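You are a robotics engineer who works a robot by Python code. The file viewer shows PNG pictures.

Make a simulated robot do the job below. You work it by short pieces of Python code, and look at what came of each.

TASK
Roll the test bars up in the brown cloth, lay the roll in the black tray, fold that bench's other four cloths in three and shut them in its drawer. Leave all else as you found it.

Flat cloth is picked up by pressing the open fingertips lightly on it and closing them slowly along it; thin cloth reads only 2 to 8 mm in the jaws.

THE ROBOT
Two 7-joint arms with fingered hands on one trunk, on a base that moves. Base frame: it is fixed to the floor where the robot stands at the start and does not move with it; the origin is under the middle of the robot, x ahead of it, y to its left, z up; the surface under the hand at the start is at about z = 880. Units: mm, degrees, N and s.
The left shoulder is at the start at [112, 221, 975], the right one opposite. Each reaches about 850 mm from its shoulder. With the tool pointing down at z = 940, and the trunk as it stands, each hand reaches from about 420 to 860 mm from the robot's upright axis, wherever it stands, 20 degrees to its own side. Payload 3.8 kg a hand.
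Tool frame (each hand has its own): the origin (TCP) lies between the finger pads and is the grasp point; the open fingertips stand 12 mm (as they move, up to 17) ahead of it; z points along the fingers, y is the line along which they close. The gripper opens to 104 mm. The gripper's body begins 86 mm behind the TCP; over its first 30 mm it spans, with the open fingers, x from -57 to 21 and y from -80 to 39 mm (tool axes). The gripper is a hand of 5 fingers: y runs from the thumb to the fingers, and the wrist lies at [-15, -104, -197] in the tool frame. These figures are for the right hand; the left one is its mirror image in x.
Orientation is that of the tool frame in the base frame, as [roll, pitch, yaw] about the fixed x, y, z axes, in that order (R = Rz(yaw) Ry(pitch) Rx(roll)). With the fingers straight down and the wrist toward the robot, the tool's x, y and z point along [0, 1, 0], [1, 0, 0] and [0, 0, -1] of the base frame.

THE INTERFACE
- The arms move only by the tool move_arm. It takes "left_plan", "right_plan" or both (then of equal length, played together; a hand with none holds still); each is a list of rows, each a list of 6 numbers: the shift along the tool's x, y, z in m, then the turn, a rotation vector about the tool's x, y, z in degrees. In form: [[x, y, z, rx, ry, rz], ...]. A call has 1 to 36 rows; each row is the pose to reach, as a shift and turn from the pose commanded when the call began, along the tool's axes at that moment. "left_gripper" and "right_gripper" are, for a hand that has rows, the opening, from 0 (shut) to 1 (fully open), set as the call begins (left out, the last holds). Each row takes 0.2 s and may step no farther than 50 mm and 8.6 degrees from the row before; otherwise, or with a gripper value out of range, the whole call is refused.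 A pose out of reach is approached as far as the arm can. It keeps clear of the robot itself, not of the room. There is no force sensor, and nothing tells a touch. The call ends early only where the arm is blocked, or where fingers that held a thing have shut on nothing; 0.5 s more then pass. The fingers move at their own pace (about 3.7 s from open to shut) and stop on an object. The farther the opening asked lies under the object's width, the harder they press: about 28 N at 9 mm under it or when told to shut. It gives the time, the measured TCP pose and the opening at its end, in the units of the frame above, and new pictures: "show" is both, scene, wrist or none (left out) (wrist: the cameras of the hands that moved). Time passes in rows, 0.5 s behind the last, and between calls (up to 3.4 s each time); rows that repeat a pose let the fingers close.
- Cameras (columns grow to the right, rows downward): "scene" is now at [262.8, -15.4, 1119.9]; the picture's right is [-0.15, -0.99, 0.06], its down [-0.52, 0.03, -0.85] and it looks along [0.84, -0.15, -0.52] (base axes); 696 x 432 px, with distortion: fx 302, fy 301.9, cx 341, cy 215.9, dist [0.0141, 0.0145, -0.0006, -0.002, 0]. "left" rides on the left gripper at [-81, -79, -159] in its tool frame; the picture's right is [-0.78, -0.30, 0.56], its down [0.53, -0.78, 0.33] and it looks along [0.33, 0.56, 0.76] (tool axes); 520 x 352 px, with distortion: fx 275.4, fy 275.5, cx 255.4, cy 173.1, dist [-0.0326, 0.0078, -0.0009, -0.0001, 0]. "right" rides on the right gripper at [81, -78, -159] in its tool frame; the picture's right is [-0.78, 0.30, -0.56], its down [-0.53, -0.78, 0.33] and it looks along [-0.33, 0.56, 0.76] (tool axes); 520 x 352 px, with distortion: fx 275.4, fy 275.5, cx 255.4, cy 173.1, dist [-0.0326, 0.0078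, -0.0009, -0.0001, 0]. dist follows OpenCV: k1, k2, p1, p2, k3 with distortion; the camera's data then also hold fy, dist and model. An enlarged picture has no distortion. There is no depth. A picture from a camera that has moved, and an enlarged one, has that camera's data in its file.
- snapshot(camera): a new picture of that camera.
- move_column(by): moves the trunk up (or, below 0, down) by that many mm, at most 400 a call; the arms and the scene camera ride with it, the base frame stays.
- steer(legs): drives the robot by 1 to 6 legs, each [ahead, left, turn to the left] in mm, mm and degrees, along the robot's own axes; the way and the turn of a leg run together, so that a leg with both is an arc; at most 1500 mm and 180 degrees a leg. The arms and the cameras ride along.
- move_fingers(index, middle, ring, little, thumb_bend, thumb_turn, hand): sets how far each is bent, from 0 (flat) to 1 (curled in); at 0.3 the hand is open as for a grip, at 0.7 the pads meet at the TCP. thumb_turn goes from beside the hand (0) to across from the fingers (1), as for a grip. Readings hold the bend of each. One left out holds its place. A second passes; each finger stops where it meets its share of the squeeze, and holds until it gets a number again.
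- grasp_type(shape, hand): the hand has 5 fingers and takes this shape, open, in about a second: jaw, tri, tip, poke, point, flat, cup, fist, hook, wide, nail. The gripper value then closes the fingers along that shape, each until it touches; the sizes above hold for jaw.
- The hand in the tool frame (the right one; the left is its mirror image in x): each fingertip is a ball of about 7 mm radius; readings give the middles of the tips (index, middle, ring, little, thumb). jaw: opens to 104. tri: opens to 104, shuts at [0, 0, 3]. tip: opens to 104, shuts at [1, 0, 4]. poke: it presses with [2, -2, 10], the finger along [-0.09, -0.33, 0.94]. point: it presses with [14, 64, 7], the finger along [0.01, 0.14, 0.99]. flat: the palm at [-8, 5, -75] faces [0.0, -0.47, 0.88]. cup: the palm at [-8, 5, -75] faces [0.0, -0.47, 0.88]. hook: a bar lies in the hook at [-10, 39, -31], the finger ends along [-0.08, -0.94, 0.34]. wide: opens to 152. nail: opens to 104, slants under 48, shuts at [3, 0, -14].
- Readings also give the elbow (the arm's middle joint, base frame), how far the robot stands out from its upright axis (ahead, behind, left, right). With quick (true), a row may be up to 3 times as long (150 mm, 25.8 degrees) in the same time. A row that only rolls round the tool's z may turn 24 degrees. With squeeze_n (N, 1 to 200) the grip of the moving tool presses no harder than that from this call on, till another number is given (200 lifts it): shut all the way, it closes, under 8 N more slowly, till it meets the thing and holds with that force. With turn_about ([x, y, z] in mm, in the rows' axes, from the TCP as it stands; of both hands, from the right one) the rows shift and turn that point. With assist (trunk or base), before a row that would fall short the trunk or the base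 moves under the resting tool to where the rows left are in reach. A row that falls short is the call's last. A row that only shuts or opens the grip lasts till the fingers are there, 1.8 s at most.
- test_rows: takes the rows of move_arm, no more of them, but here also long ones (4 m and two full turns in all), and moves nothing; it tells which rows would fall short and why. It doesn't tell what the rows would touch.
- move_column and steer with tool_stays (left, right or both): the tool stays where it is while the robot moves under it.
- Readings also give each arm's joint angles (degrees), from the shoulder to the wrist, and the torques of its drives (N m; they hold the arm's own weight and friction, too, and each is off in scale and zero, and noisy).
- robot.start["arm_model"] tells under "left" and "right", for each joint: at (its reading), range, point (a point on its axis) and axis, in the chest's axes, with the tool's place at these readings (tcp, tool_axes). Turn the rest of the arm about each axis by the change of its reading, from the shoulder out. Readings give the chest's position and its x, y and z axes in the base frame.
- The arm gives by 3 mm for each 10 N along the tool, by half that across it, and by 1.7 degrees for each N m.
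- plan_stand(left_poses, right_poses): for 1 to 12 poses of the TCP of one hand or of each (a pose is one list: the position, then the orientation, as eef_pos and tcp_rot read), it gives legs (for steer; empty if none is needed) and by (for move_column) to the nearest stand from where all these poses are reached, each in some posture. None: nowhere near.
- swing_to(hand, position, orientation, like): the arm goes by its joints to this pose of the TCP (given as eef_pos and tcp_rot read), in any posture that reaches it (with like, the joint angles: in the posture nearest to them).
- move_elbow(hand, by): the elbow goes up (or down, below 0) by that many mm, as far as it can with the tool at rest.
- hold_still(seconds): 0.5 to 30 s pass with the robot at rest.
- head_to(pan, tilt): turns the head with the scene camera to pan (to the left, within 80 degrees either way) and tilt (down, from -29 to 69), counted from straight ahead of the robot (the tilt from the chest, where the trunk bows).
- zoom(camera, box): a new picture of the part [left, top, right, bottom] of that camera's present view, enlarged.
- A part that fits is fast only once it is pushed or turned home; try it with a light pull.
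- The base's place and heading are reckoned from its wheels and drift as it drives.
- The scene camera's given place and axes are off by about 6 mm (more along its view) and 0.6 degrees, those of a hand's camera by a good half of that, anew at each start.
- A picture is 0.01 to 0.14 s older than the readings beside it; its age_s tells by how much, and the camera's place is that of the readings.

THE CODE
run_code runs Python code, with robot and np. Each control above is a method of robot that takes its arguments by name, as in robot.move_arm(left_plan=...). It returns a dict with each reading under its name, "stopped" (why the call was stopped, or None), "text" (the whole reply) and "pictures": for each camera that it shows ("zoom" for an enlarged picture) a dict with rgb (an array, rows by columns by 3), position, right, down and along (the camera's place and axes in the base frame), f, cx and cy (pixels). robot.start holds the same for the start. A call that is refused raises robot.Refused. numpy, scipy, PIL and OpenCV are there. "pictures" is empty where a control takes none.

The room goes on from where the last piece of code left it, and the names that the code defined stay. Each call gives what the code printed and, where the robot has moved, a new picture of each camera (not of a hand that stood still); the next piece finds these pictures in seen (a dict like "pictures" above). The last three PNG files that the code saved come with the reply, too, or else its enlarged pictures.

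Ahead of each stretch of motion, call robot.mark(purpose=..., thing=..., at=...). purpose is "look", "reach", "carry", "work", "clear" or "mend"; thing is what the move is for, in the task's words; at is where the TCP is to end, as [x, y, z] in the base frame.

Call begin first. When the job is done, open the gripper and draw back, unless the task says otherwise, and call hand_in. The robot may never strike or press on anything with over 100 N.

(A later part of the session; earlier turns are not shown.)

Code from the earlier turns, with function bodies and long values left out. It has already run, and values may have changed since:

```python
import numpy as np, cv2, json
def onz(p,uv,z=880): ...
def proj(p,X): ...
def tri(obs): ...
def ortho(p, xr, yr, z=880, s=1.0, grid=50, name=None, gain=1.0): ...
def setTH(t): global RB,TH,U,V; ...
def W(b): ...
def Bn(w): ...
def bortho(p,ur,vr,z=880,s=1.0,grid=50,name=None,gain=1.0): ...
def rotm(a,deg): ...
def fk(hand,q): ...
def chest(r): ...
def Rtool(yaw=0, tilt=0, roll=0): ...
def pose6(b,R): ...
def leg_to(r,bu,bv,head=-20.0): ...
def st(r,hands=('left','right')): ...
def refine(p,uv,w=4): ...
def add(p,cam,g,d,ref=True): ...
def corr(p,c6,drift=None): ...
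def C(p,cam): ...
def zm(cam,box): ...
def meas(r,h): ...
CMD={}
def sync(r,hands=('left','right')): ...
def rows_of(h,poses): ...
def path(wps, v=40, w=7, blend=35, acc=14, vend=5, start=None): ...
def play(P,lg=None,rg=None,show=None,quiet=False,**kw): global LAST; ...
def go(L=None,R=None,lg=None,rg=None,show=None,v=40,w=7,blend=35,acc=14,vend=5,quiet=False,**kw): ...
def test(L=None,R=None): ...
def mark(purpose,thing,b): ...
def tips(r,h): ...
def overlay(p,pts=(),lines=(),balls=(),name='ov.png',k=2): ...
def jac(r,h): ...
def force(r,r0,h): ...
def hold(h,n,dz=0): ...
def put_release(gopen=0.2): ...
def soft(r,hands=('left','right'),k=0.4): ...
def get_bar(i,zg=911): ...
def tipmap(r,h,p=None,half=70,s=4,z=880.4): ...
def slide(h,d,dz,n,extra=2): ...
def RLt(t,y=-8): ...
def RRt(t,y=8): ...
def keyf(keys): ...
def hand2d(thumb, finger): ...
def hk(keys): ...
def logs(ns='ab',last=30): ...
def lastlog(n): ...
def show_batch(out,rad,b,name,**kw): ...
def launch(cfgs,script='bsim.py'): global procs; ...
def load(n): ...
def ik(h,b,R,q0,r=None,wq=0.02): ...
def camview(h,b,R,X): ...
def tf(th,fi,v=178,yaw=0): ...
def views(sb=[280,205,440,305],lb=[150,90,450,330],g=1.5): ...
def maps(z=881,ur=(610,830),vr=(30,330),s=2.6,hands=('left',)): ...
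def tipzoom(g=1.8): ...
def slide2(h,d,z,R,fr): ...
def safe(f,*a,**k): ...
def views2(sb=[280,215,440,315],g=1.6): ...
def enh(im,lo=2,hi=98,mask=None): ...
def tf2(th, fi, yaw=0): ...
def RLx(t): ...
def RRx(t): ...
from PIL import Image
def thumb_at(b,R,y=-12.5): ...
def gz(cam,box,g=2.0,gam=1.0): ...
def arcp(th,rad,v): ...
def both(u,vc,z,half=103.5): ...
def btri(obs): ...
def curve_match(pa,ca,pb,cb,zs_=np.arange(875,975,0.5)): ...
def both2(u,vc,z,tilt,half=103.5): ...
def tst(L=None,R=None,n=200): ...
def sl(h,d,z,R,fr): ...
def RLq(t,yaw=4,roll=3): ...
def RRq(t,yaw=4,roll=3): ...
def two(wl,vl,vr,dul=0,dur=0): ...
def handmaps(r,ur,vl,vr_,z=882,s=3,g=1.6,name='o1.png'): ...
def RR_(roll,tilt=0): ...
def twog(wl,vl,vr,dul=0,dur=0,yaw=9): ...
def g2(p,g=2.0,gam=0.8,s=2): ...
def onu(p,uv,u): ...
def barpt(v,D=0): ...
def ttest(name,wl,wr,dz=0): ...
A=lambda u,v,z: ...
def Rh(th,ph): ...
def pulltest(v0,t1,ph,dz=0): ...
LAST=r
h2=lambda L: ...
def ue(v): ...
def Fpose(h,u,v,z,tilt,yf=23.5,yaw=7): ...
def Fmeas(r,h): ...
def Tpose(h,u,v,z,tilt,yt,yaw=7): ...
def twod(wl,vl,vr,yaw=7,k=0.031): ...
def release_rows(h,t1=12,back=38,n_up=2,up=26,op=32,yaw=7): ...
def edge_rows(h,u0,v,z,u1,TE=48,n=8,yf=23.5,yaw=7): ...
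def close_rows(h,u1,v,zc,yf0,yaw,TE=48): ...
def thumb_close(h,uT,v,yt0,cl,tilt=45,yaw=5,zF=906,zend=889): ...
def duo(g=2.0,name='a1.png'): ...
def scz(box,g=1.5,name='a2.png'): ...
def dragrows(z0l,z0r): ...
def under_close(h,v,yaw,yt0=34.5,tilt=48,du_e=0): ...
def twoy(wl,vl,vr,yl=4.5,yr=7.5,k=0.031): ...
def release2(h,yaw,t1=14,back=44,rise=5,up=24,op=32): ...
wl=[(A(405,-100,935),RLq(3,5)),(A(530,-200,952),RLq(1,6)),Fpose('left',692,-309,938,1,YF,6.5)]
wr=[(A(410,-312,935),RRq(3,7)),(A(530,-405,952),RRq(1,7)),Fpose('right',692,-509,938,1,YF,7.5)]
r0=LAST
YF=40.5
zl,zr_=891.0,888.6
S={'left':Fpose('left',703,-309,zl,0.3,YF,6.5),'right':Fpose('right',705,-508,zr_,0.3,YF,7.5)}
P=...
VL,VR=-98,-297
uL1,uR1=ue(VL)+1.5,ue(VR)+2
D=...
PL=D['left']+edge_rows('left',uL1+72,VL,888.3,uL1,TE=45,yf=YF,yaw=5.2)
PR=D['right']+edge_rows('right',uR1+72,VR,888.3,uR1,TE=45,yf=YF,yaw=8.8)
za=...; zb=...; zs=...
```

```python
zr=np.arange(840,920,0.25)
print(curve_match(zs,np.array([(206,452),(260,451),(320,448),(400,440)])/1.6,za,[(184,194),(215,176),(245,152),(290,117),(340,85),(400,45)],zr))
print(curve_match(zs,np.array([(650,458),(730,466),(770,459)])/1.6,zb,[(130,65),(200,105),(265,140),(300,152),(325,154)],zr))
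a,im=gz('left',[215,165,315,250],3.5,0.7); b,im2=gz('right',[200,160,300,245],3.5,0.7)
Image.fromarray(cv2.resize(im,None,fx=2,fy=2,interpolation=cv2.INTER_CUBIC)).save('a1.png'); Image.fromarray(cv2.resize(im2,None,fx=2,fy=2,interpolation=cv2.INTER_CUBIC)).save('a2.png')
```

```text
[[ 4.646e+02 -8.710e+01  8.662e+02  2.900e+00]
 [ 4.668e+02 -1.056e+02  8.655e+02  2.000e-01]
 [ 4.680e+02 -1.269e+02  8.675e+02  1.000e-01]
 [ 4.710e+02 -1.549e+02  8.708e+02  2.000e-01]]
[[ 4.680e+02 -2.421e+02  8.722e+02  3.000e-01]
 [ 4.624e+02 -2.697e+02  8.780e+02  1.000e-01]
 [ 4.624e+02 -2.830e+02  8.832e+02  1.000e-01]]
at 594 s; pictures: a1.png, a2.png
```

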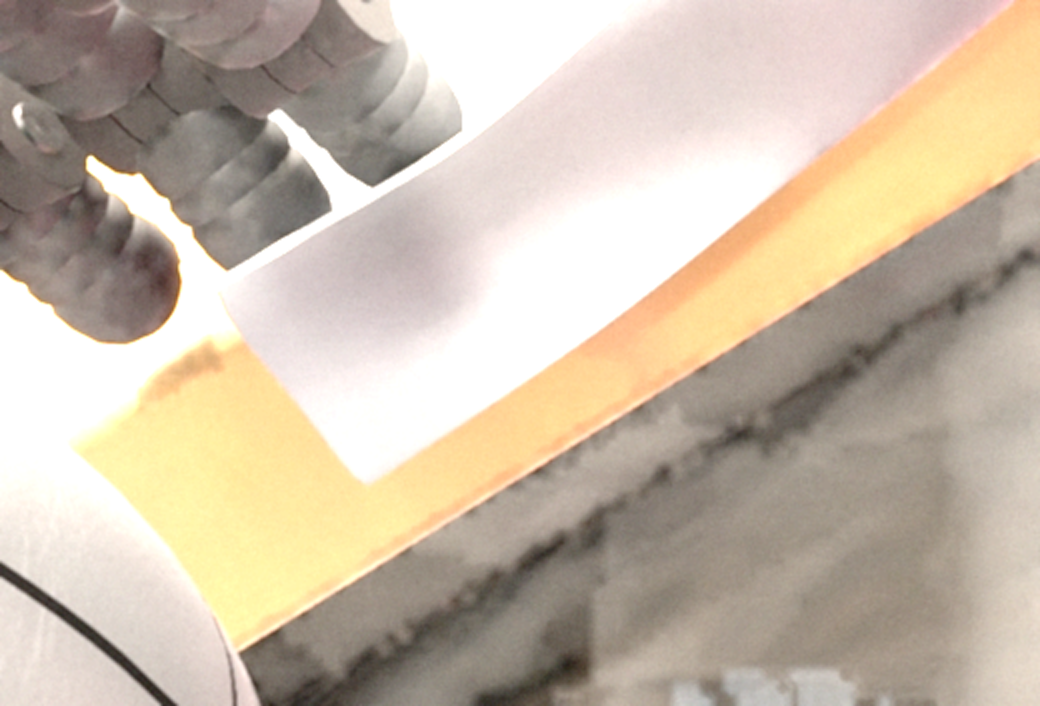

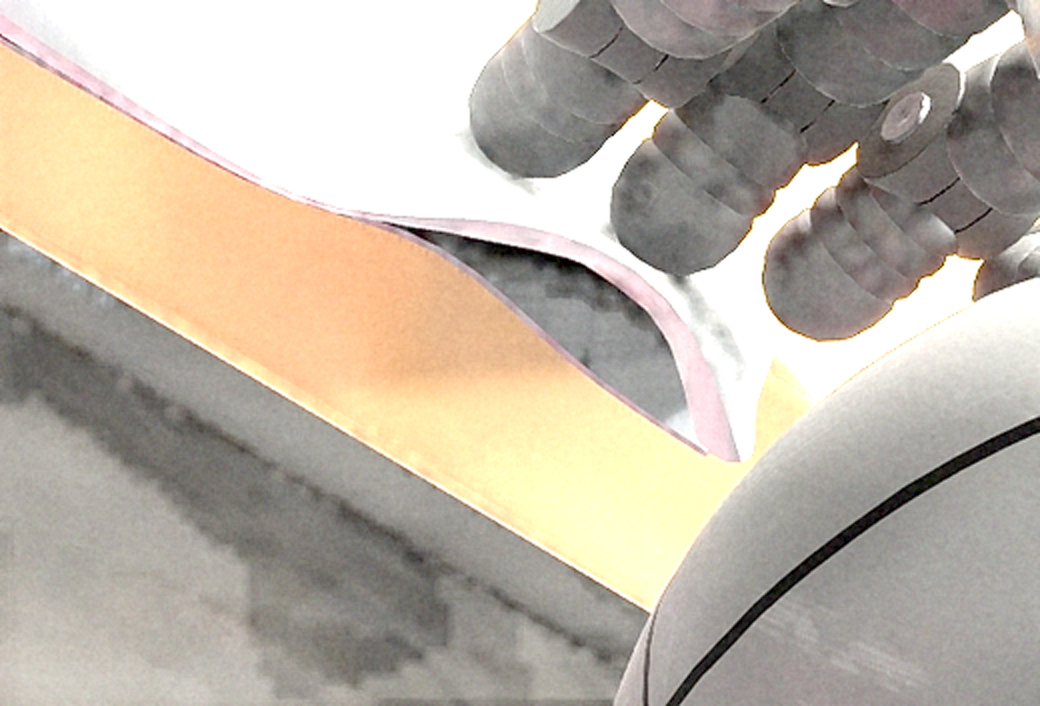

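```python
def under66(h,yaw,du_e=0):
    T=CMD[h][0]+CMD[h][1]@A(0,-40.5,3.2); uT=ue(T[1])+du_e-7.7
    rows=[Tpose(h,T[0]+(uT-T[0])*f,T[1],z,45,40.5,yaw) for f,z in [(0.02,839),(0.2,842),(0.5,842),(0.8,842),(0.98,844),(1,851)]]
    CLs=[]
    for c in [11.8+5.9*i for i in range(10)]+[69,69]:
        yt=max(7.5,40.5-c/2); z=min(887,max(857,905-0.707*2*yt)); CLs.append(Tpose(h,uT+(0.7 if z>884 else 0),T[1],z,45,yt,yaw))
    return rows,CLs
UL,CL=under66('left',5.2); UR,CR=under66('right',8.8,0.3)
mark('reach','grey cloth',CL[-1][0])
R2=hold('right',len(CL)-len(UR)+1)+UR[:-1]
if tst(UL+CL+[CL[-1]]*(len(CR)+1),hold('right',len(UL))+R2+UR[-1:]+CR,300):
    r=play({'left':UL},quiet=True); print(Fmeas(r,'left'))
    a,im=gz('left',[210,190,340,320],3.0,0.7); Image.fromarray(cv2.resize(im,None,fx=2,fy=2,interpolation=cv2.INTER_CUBIC)).save('a3.png')
    r=play({'left':CL,'right':R2},lg=0,squeeze_n=14); print(np.array(r['left_fingertips'])[[0,1,4]].tolist(),Fmeas(r,'right'))
    a,im=gz('left',[210,170,340,300],3.0,0.7); Image.fromarray(cv2.resize(im,None,fx=2,fy=2,interpolation=cv2.INTER_CUBIC)).save('a1.png')
    b,im2=gz('right',[170,190,300,320],3.0,0.7); Image.fromarray(cv2.resize(im2,None,fx=2,fy=2,interpolation=cv2.INTER_CUBIC)).save('a2.png')
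```

```text
['every row is in reach']
(array([537.41356108, -97.72768819, 906.63128412]), array([478.84984147, -98.7477546 , 849.99194082]))
left t 599.0 at [484.1 -98.7 894.1] err [-0.3 -0.6 -0.5] rot err [ 0.2 -0.   0.2] open 0.0 q [6, 59, -48, 124, -53, -49, 104]
right t 599.0 at [ 512.5 -298.5  873.6] err [ 0.8 -0.5 -1.3] rot err [-0.1 -0.   0.1] open 66.7 q [26, 35, -69, 110, -51, -58, 94]
[[-6.0, 4.8, 5.2], [10.8, 1.5, 6.3], [0.2, -10.8, 5.5]] (array([ 543.65196499, -297.21965094,  898.98003029]), array([ 485.7677061 , -300.98991737,  842.17910456]))
at 600 s; pictures: scene, right, left, a3.png, a1.png, a2.png
```

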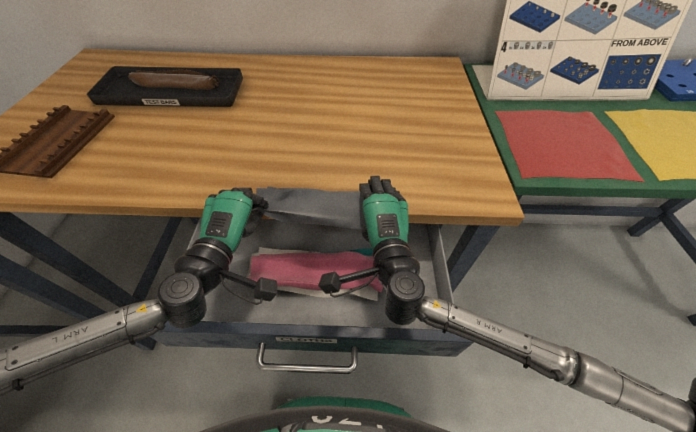

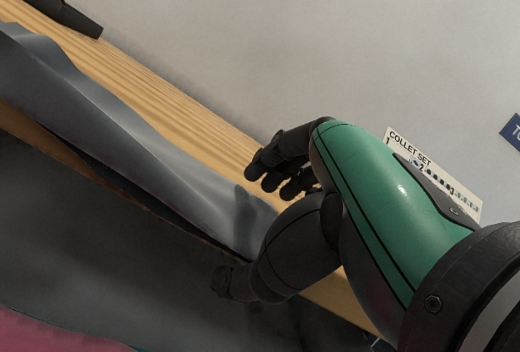

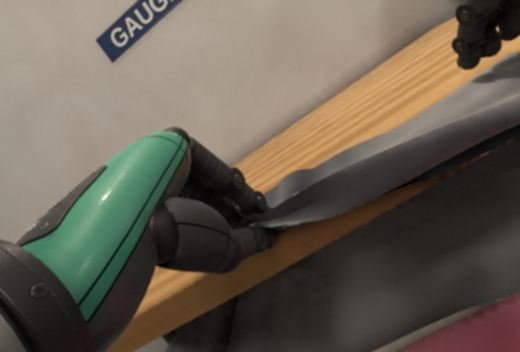

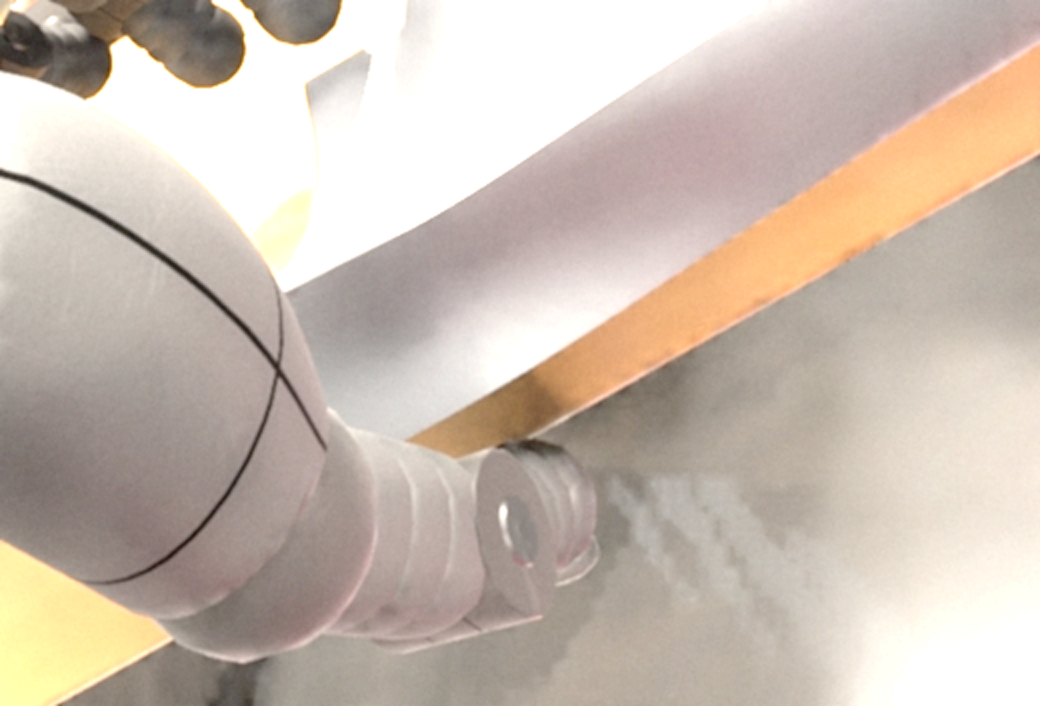

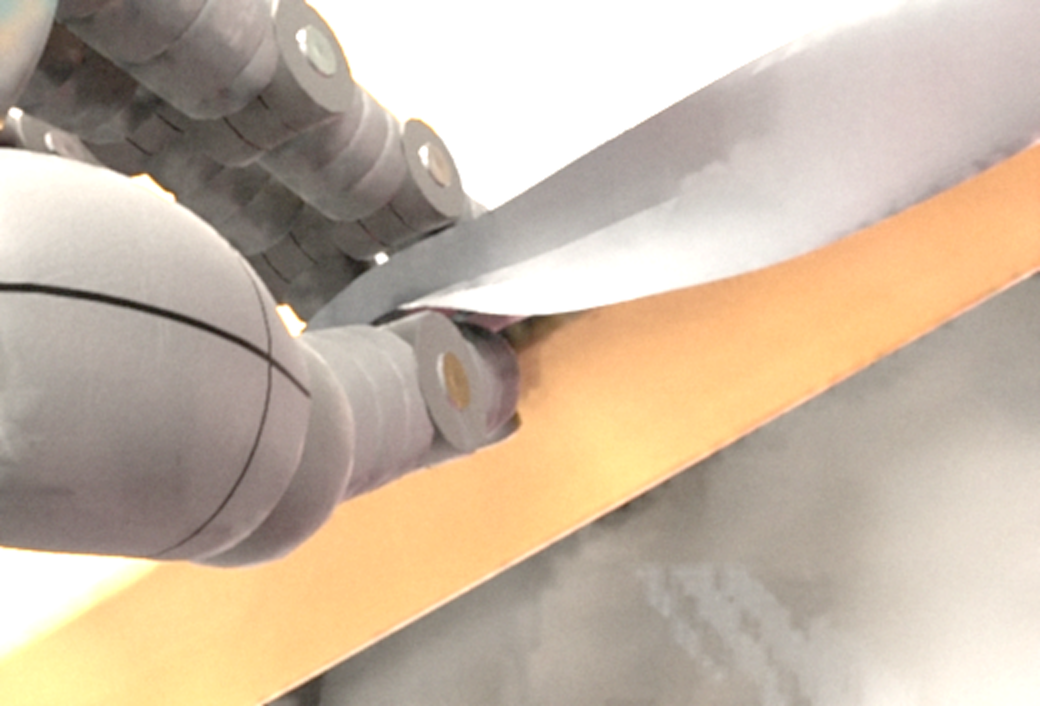

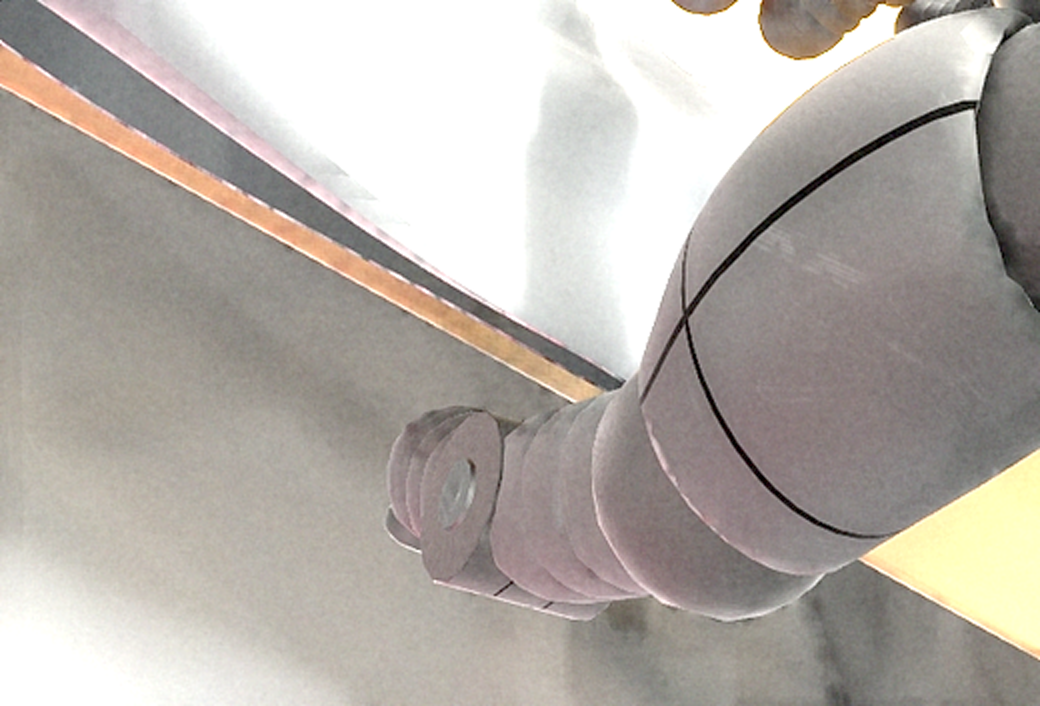

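```python
c,im=gz('scene',[320,200,380,240],2.8,0.8); Image.fromarray(cv2.resize(im,None,fx=1.6,fy=1.6,interpolation=cv2.INTER_CUBIC)).save('a1.png')
for u in (470,478,486): 
    X=[onu(b,np.array(uv)/2,u) for uv in [(0,42),(250,197),(450,305),(600,388)]]
    print(u,X,(proj(c,[W(x) for x in X])*1.6).round())
```

```text
470 [array([ 470. , -233.2,  868.5]), array([ 470. , -260.6,  867.5]), array([ 470. , -283.2,  868.2]), array([ 470. , -301.1,  868.6])] [[253. 432.]
 [499. 451.]
 [703. 458.]
 [866. 465.]]
478 [array([ 478. , -232.2,  864.5]), array([ 478. , -261.3,  863.5]), array([ 478. , -285.2,  864.2]), array([ 478. , -304.1,  864.6])] [[251. 395.]
 [509. 414.]
 [722. 422.]
 [891. 429.]]
486 [array([ 486. , -231.2,  860.5]), array([ 486. , -262. ,  859.5]), array([ 486. , -287.2,  860.3]), array([ 486. , -307.2,  860.6])] [[250. 359.]
 [519. 378.]
 [741. 386.]
 [917. 394.]]
at 600 s; pictures: a1.png
```

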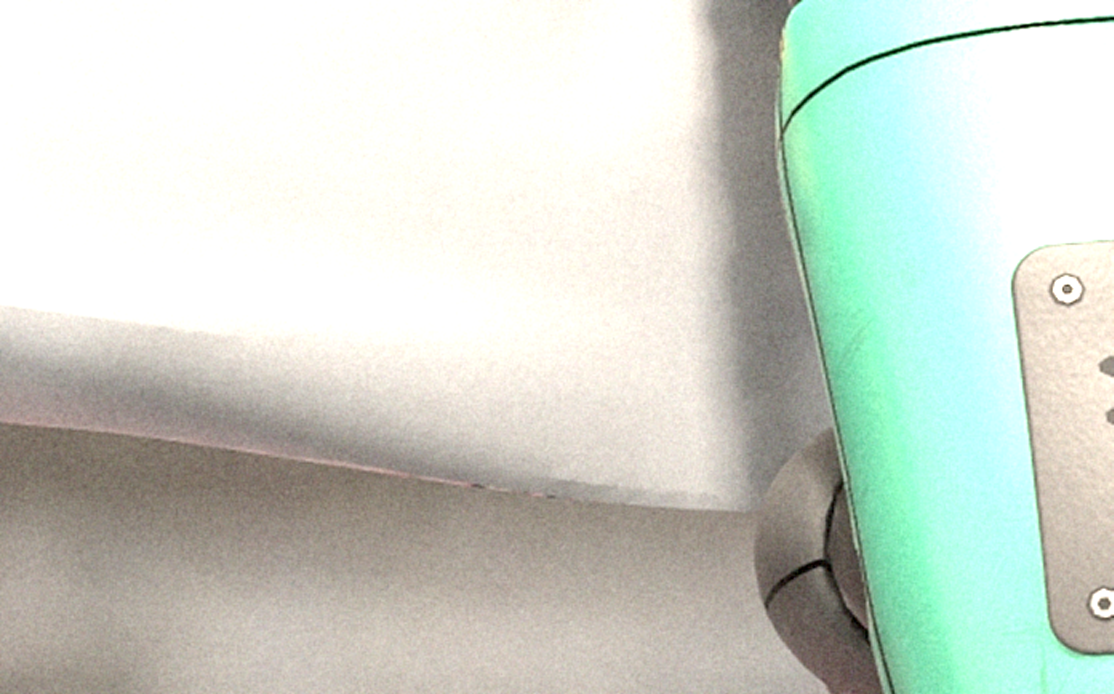

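```python
T=UR[-1][0]+UR[-1][1]@A(0,-40.5,3.2); print(T)
rows=[Tpose('right',T[0]+0.5,T[1],z,45,40.5,8.8) for z in (851,859,865)]
r=play({'right':rows}); print(Fmeas(r,'right'))
b,im2=gz('right',[170,220,280,310],4.0,0.7); Image.fromarray(cv2.resize(im2,None,fx=2,fy=2,interpolation=cv2.INTER_CUBIC)).save('a1.png')
```

```text
[ 486.41233292 -300.41973771  851.        ]
right t 600.7 at [ 512.8 -299.   894.7] err [-0.5 -1.  -1.2] rot err [-0.1  0.1  0.1] open 66.7 q [26, 36, -68, 113, -48, -58, 90]
(array([ 543.96049012, -297.64570602,  920.02600563]), array([ 485.97883453, -301.4363922 ,  863.32586619]))
at 601 s; pictures: scene, right, a1.png
```

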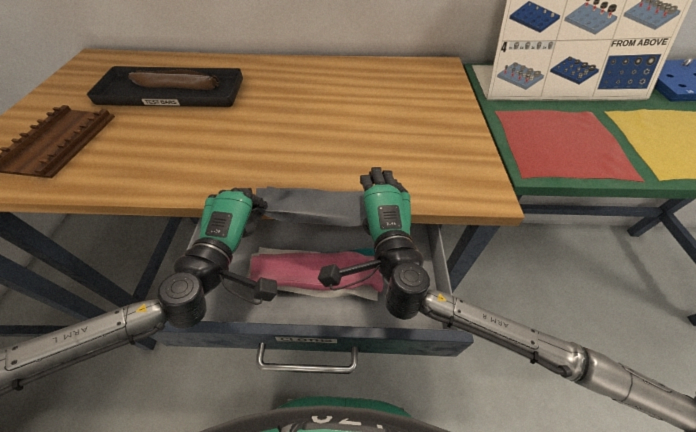

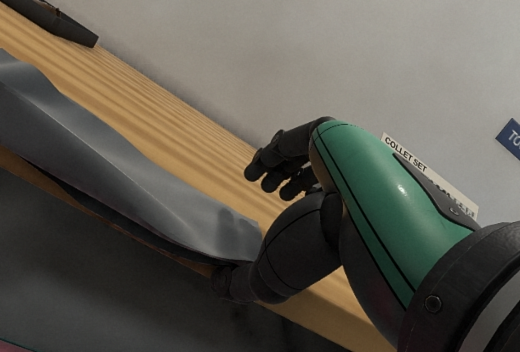

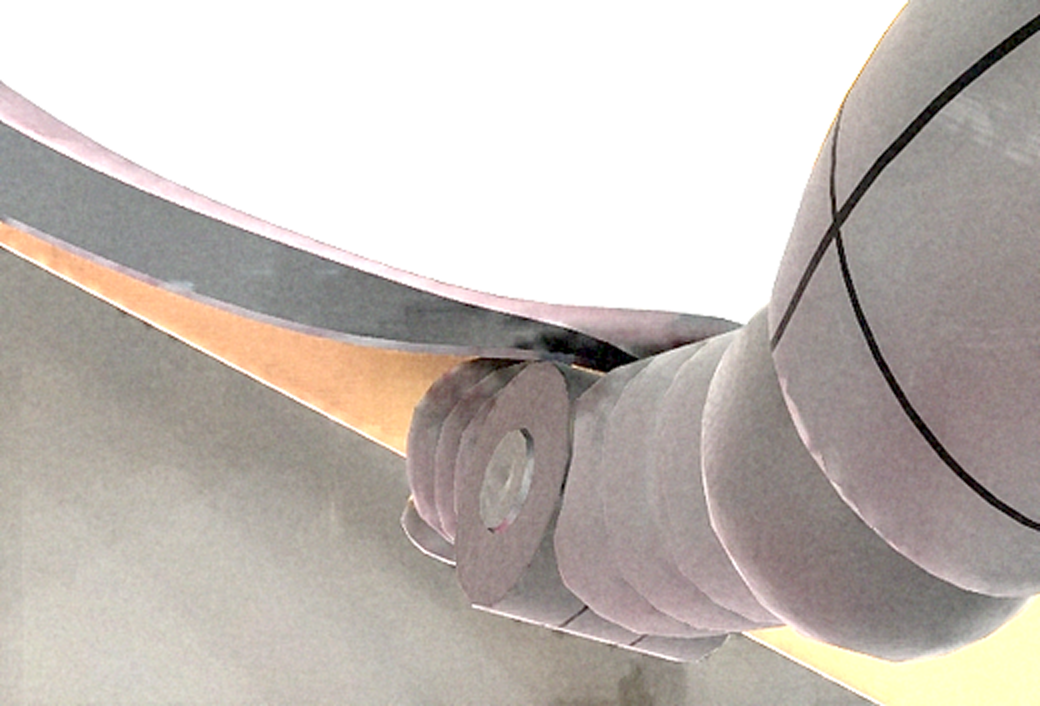

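```python
CR=[]
for c in [11.8+5.9*i for i in range(10)]+[69,69]:
    yt=max(7.5,40.5-c/2); z=min(887.5,max(865,905.5-0.707*2*yt)); CR.append(Tpose('right',T[0]+0.5+(0.7 if z>884 else 0),T[1],z,45,yt,8.8))
r=play({'right':CR},rg=0,squeeze_n=14); print(np.array(r['right_fingertips'])[[0,1,4]].tolist())
b,im2=gz('right',[150,170,320,310],3,0.7); Image.fromarray(cv2.resize(im2,None,fx=2,fy=2,interpolation=cv2.INTER_CUBIC)).save('a3.png')
mark('carry','grey cloth',A(415,-97,822))
pl_,pr_=CMD['left'][0],CMD['right'][0]
ups=[(-1,6,45),(-3,16,44),(-6,28,43),(-10,39,42)]
LL=[(pl_+A(du,-0.3*i,dz),RLq(t,5.2)) for i,(du,dz,t) in enumerate(ups)]; LR=[(pr_+A(du,0.3*i,dz),RRq(t,8.8)) for i,(du,dz,t) in enumerate(ups)]
if tst(LL,LR):
    r=safe(play,{'left':LL,'right':LR})
    for h in ('left','right'): print(np.array(r[h+'_fingertips'])[[0,1,4]].tolist())
    za,zb=duo(2.2); zs=scz([220,150,420,260],1.5)
```

```text
right t 603.6 at [ 490.9 -301.6  894.6] err [ 0.2 -1.3 -0.5] rot err [-0.1 -0.   0.1] open 0.0 q [24, 37, -68, 117, -50, -60, 90]
[[5.9, 3.3, 4.2], [-11.5, 2.9, 6.0], [-0.3, -11.4, 4.6]]
    ['every row is in reach']
left t 604.8 at [473.7 -99.6 932.4] err [-0.7 -0.6 -1.2] rot err [-0.  -0.2  0.2] open 0.0 q [7, 65, -46, 133, -41, -52, 96]
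right t 604.8 at [ 481.1 -300.6  933.1] err [ 0.4 -1.1 -1. ] rot err [ 0.2 -0.2 -0. ] open 0.0 q [26, 39, -67, 125, -40, -65, 82]
[[-6.0, 4.8, 5.2], [12.1, 1.0, 4.7], [0.8, -7.5, 3.8]]
[[4.0, 3.9, 3.7], [-11.3, 2.6, 5.0], [-0.7, -9.9, 4.2]]
at 605 s; pictures: scene, right, left, a3.png, a1.png, a2.png
```

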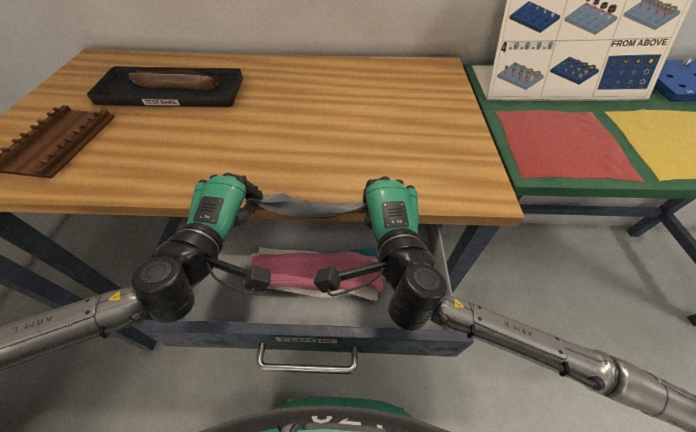

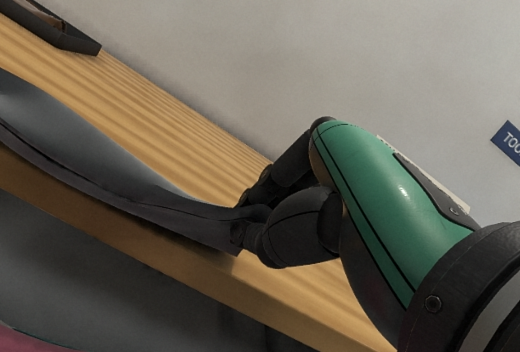

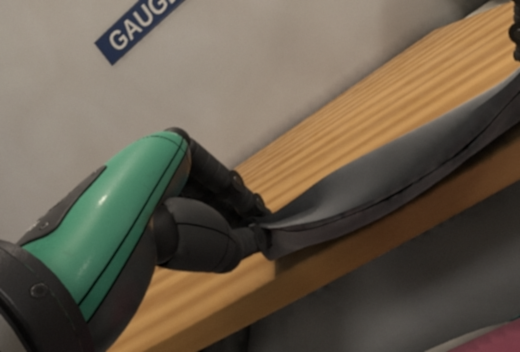

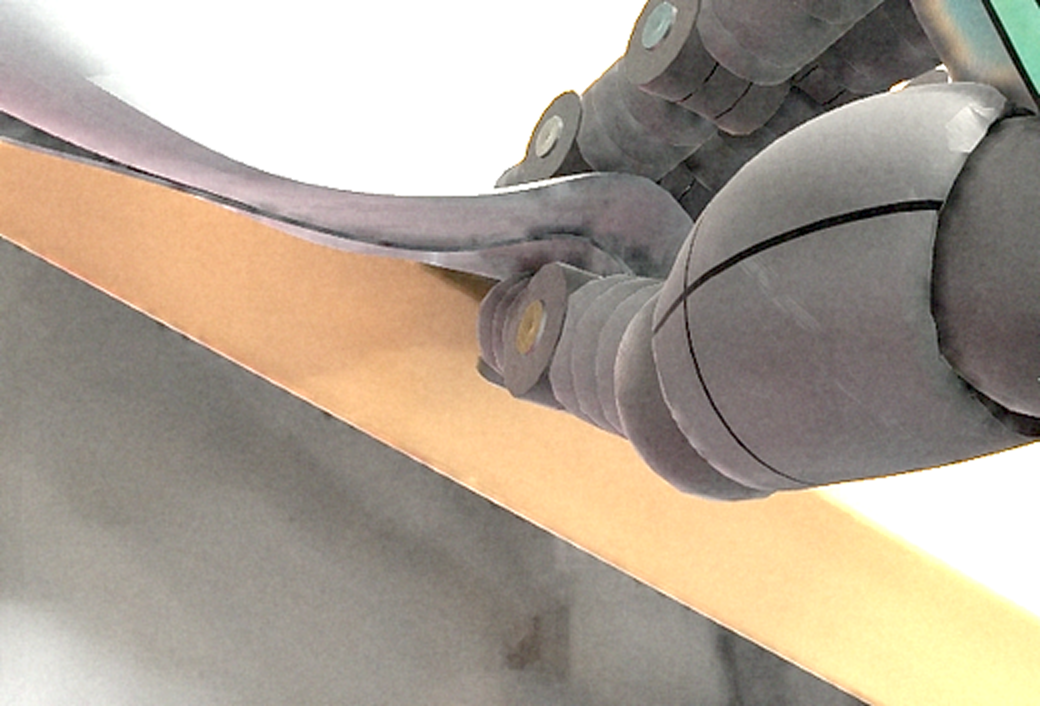

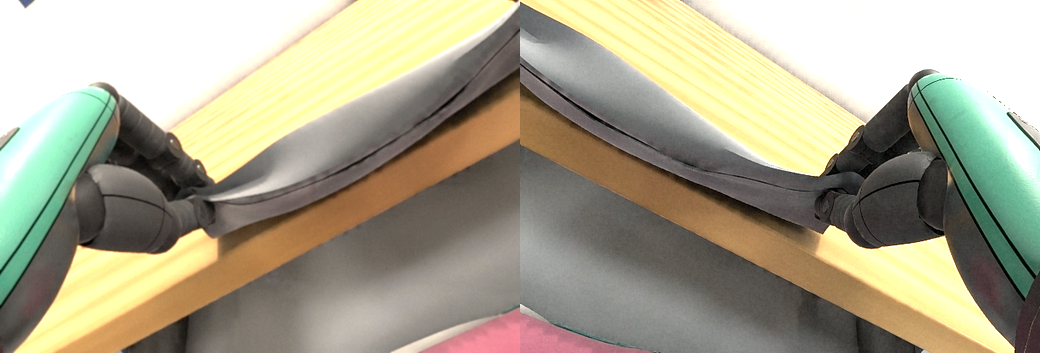

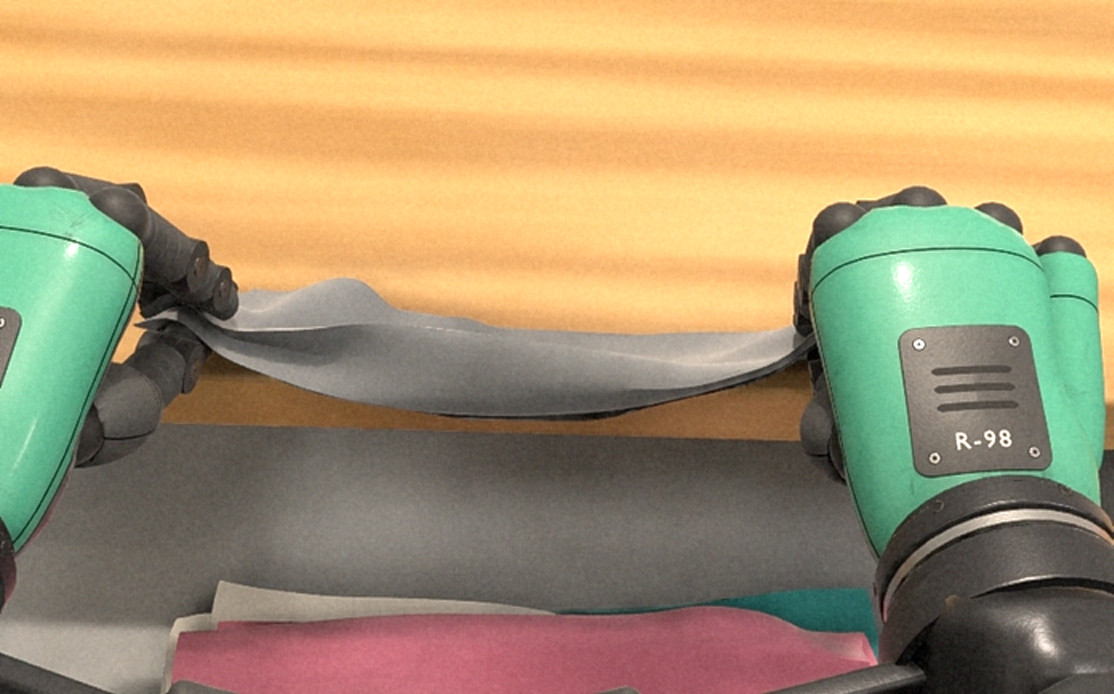

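```python
sp=CMD['left'][0][1]-CMD['right'][0][1]; vl,vr=-198+sp/2,-198-sp/2; print(sp)
wl,wr=twoy([(453,932,40),(444,905,39),(443,872,38)],vl,vr,5.2,8.8)
P=path({'left':wl,'right':wr},v=22,acc=9,vend=7,blend=20)
if tst(P['left'],P['right'],300):
    r=safe(play,P)
    za,zb=duo(2.0); zs=scz([220,190,420,330],1.5)
```

```text
200.44472960813653
    ['every row is in reach']
left t 610.6 at [439.4 -97.9 870.9] err [-0.3 -0.1 -1.1] rot err [ 0.2 -0.1  0.1] open 0.0 q [2, 64, -50, 129, -49, -51, 102]
right t 610.6 at [ 446.1 -298.9  871.1] err [ 0.2 -0.7 -0.9] rot err [ 0.2 -0.1  0.2] open 0.0 q [21, 39, -71, 121, -46, -64, 87]
at 611 s; pictures: scene, right, left, a1.png, a2.png
```

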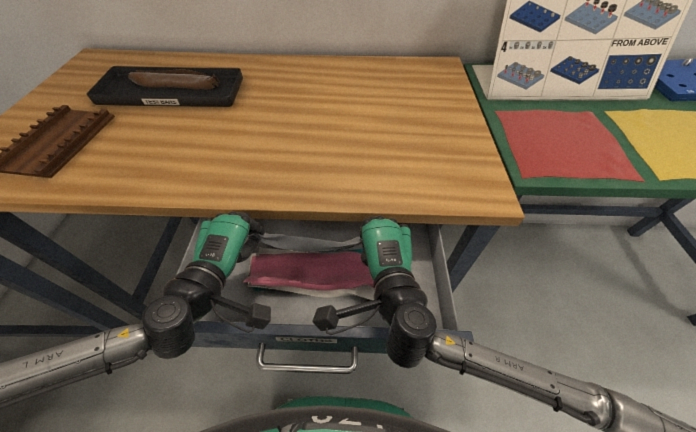

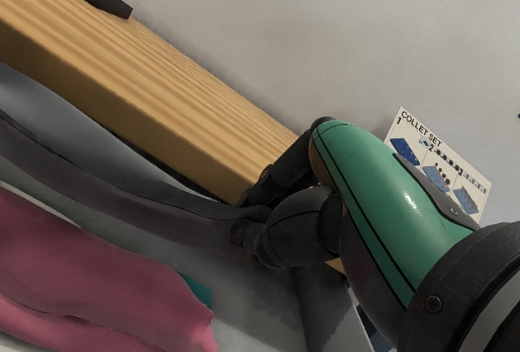

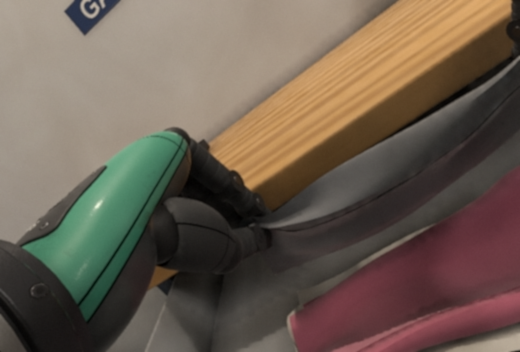

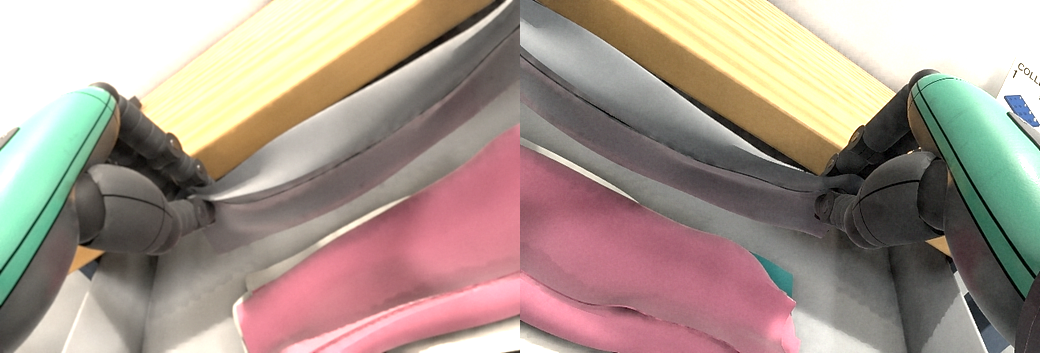

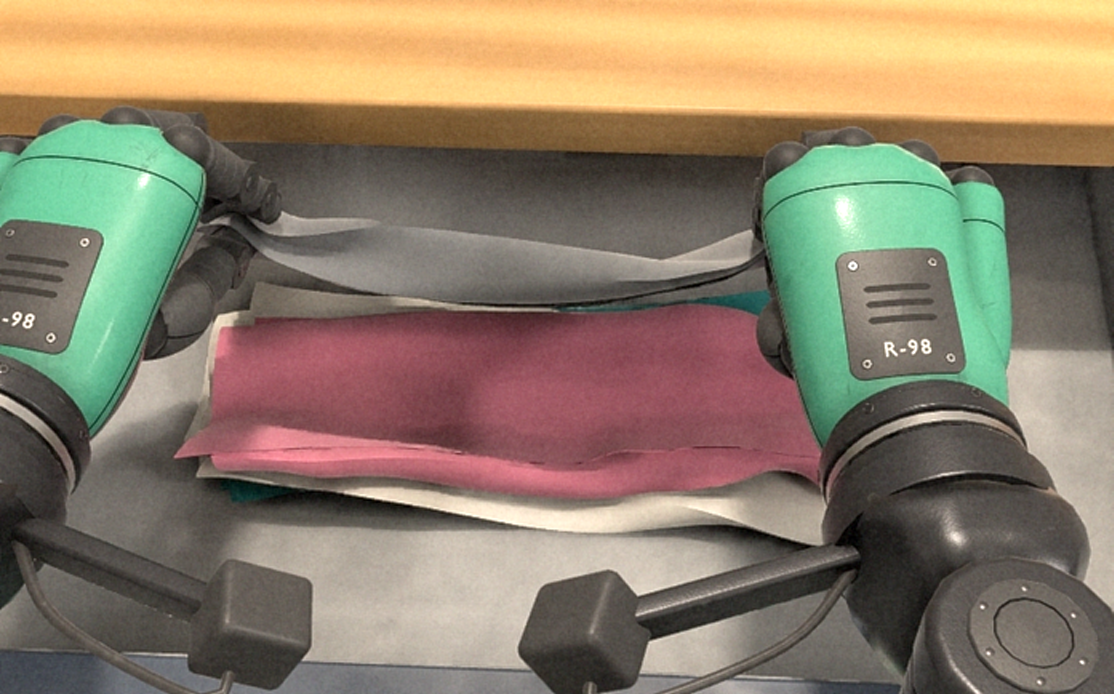

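```python
zr=np.arange(750,860,0.25)
print('pink far L',curve_match(zs,np.array([(262,319),(330,318),(400,311)])/1.6,za,[(243,298),(290,270),(340,238),(400,203),(460,170),(520,125)],zr))
print('pink far R',curve_match(zs,np.array([(560,313),(640,311),(700,305),(750,312)])/1.6,zb,[(0,148),(70,175),(140,213),(205,238),(235,255),(258,285)],zr))
print('pink C edge L',curve_match(zs,np.array([(370,447),(430,448),(490,457)])/1.6,za,[(310,351),(360,328),(410,302),(470,285),(520,272)],zr))
print('pink C edge R',curve_match(zs,np.array([(570,464),(620,452),(700,447)])/1.6,zb,[(0,272),(40,290),(75,303),(105,308),(160,325),(205,351)],zr))
for u in (455,465,475): print(u,[onu(za,uv,u) for uv in [(217,252),(380,187)]],[onu(zb,uv,u) for uv in [(110,172),(303,238)]])
```

```text
pink far L [[ 4.444e+02 -8.070e+01  7.830e+02  3.000e-01]
 [ 4.455e+02 -1.103e+02  7.852e+02  3.000e-01]
 [ 4.522e+02 -1.389e+02  7.830e+02  2.000e-01]]
pink far R [[ 4.507e+02 -2.086e+02  7.920e+02  1.000e-01]
 [ 4.521e+02 -2.423e+02  7.950e+02  3.000e-01]
 [ 4.575e+02 -2.672e+02  7.938e+02  1.000e-01]
 [ 4.556e+02 -2.883e+02  7.935e+02  1.000e-01]]
pink C edge L [[ 3.804e+02 -1.424e+02  8.015e+02  1.000e-01]
 [ 3.800e+02 -1.666e+02  8.050e+02  1.000e-01]
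 [ 3.791e+02 -1.898e+02  8.022e+02  1.000e-01]]
pink C edge R [[ 3.772e+02 -2.213e+02  8.048e+02  2.000e-01]
 [ 3.874e+02 -2.395e+02  7.962e+02  3.000e-01]
 [ 3.934e+02 -2.706e+02  7.925e+02  2.000e-01]]
455 [array([455. , -75.9, 818.2]), array([ 455. , -190.6,  804.7])] [array([ 455. , -191.5,  804. ]), array([ 455. , -313.6,  833.9])]
465 [array([465. , -71.3, 810.8]), array([ 465. , -192.2,  796.6])] [array([ 465. , -188.2,  795.6]), array([ 465. , -317.2,  827.3])]
475 [array([475. , -66.7, 803.5]), array([ 475. , -193.8,  788.6])] [array([ 475. , -184.9,  787.3]), array([ 475. , -320.8,  820.6])]
at 611 s; pictures: none, as the robot has not moved
```

```python
wl2,wr2=twoy([(441,855,38),(435,839,35),(423,824,29),(408,813,23)],vl,vr,5.2,8.8)
P2=path({'left':wl2,'right':wr2},v=11,w=4,acc=7,vend=4,blend=8)
if tst(P2['left'],P2['right'],300):
    r=safe(play,P2)
    duo(2.0); scz([220,200,420,340],1.7)
```

```text
['every row is in reach']
left t 616.7 at [404.1 -98.  811.9] err [-0.6 -0.2 -1.1] rot err [ 0.2 -0.1  0.2] open 0.0 q [2, 64, -53, 128, -32, -50, 92]
right t 616.7 at [ 410.7 -299.   811.6] err [-0.2 -0.7 -1.4] rot err [-0.1  0.1  0.1] open 0.0 q [20, 38, -72, 120, -31, -65, 81]
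at 617 s; pictures: scene, right, left, a1.png, a2.png
```

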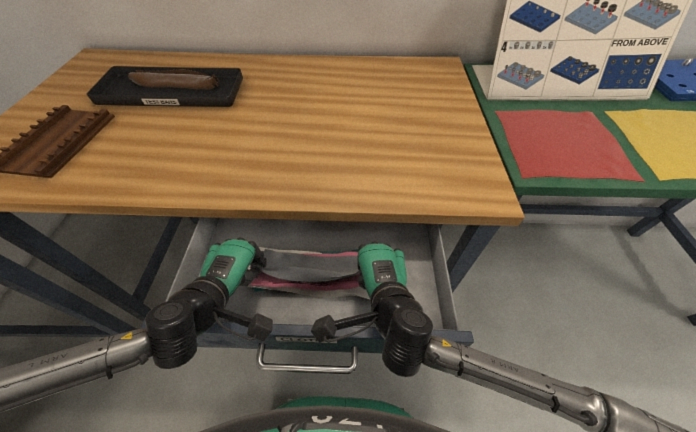

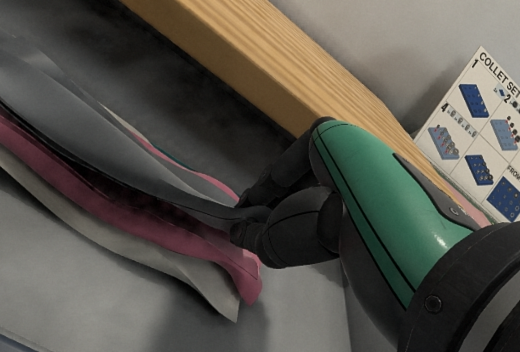

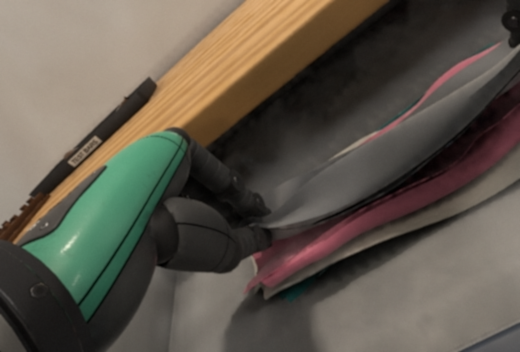

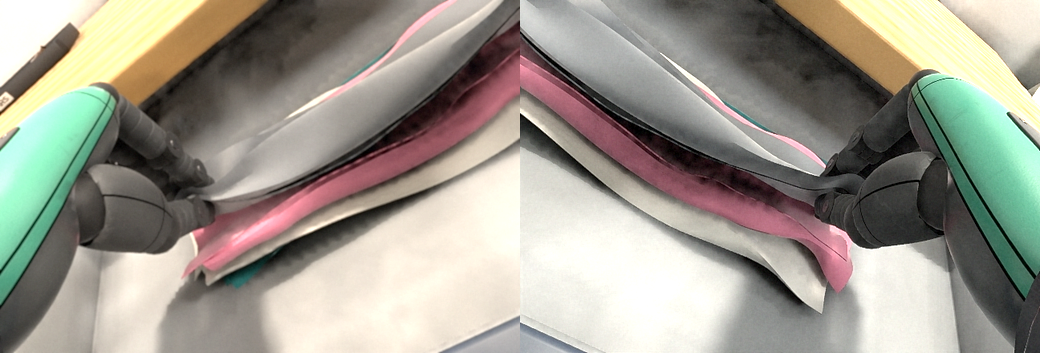

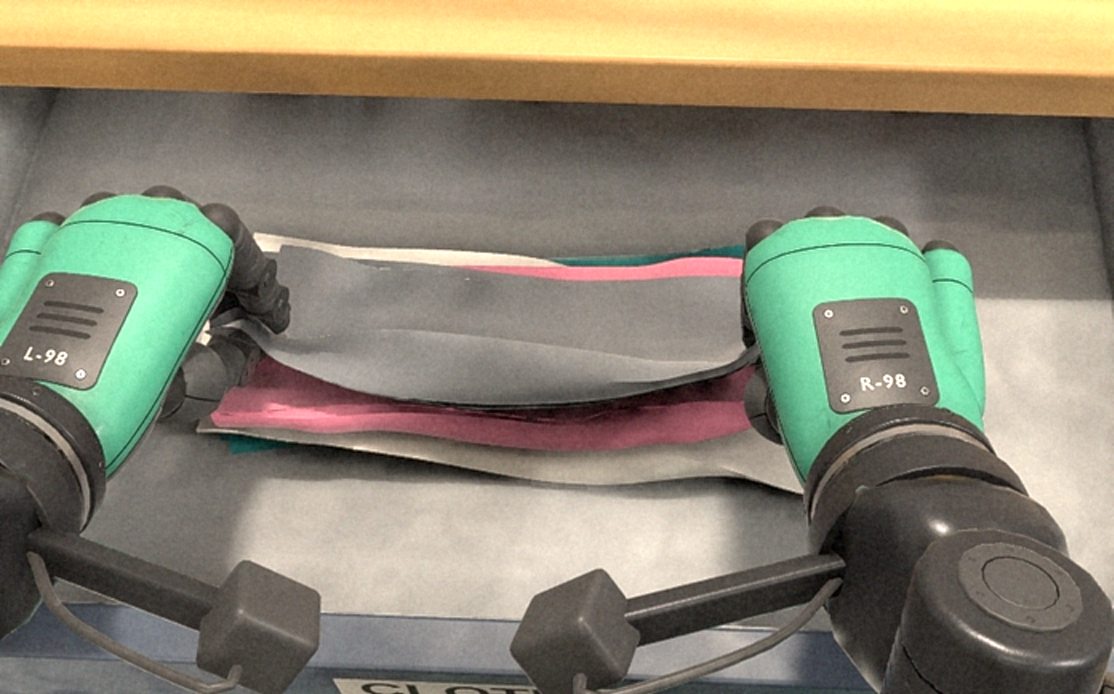

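```python
PL,PR=release2('left',5.2,back=41,rise=8,up=26),release2('right',8.8,back=41,rise=8,up=26)
print([p.round().tolist() for p,R in PL])
mark('clear','grey cloth',PL[-1][0])
if tst(PL,PR,300):
    r=play({'left':PL,'right':PR},lg=0.31,rg=0.31)
    za,zb=duo(2.0); zs=scz([220,200,420,340],1.7)
    handmaps(r,(330,490),(-220,-50),(-360,-190),z=805,s=4,g=1.9,name='a3.png')
```

```text
[[399.0, -98.0, 816.0], [394.0, -98.0, 818.0], [390.0, -99.0, 820.0], [385.0, -99.0, 822.0], [381.0, -99.0, 823.0], [380.0, -99.0, 824.0], [379.0, -99.0, 833.0], [377.0, -99.0, 850.0]]
    ['every row is in reach']
left t 619.4 at [376.5 -99.5 849. ] err [-0.6 -0.4 -0.9] rot err [ 0.1 -0.2  0.2] open 31.9 q [6, 71, -51, 139, -12, -56, 82]
right t 619.4 at [ 382.8 -296.7  848.5] err [-0.4 -0.8 -1.4] rot err [-0.   0.1  0. ] open 32.5 q [23, 39, -70, 130, -16, -76, 72]
at 619 s; pictures: scene, right, left, a1.png, a2.png, a3.png
```

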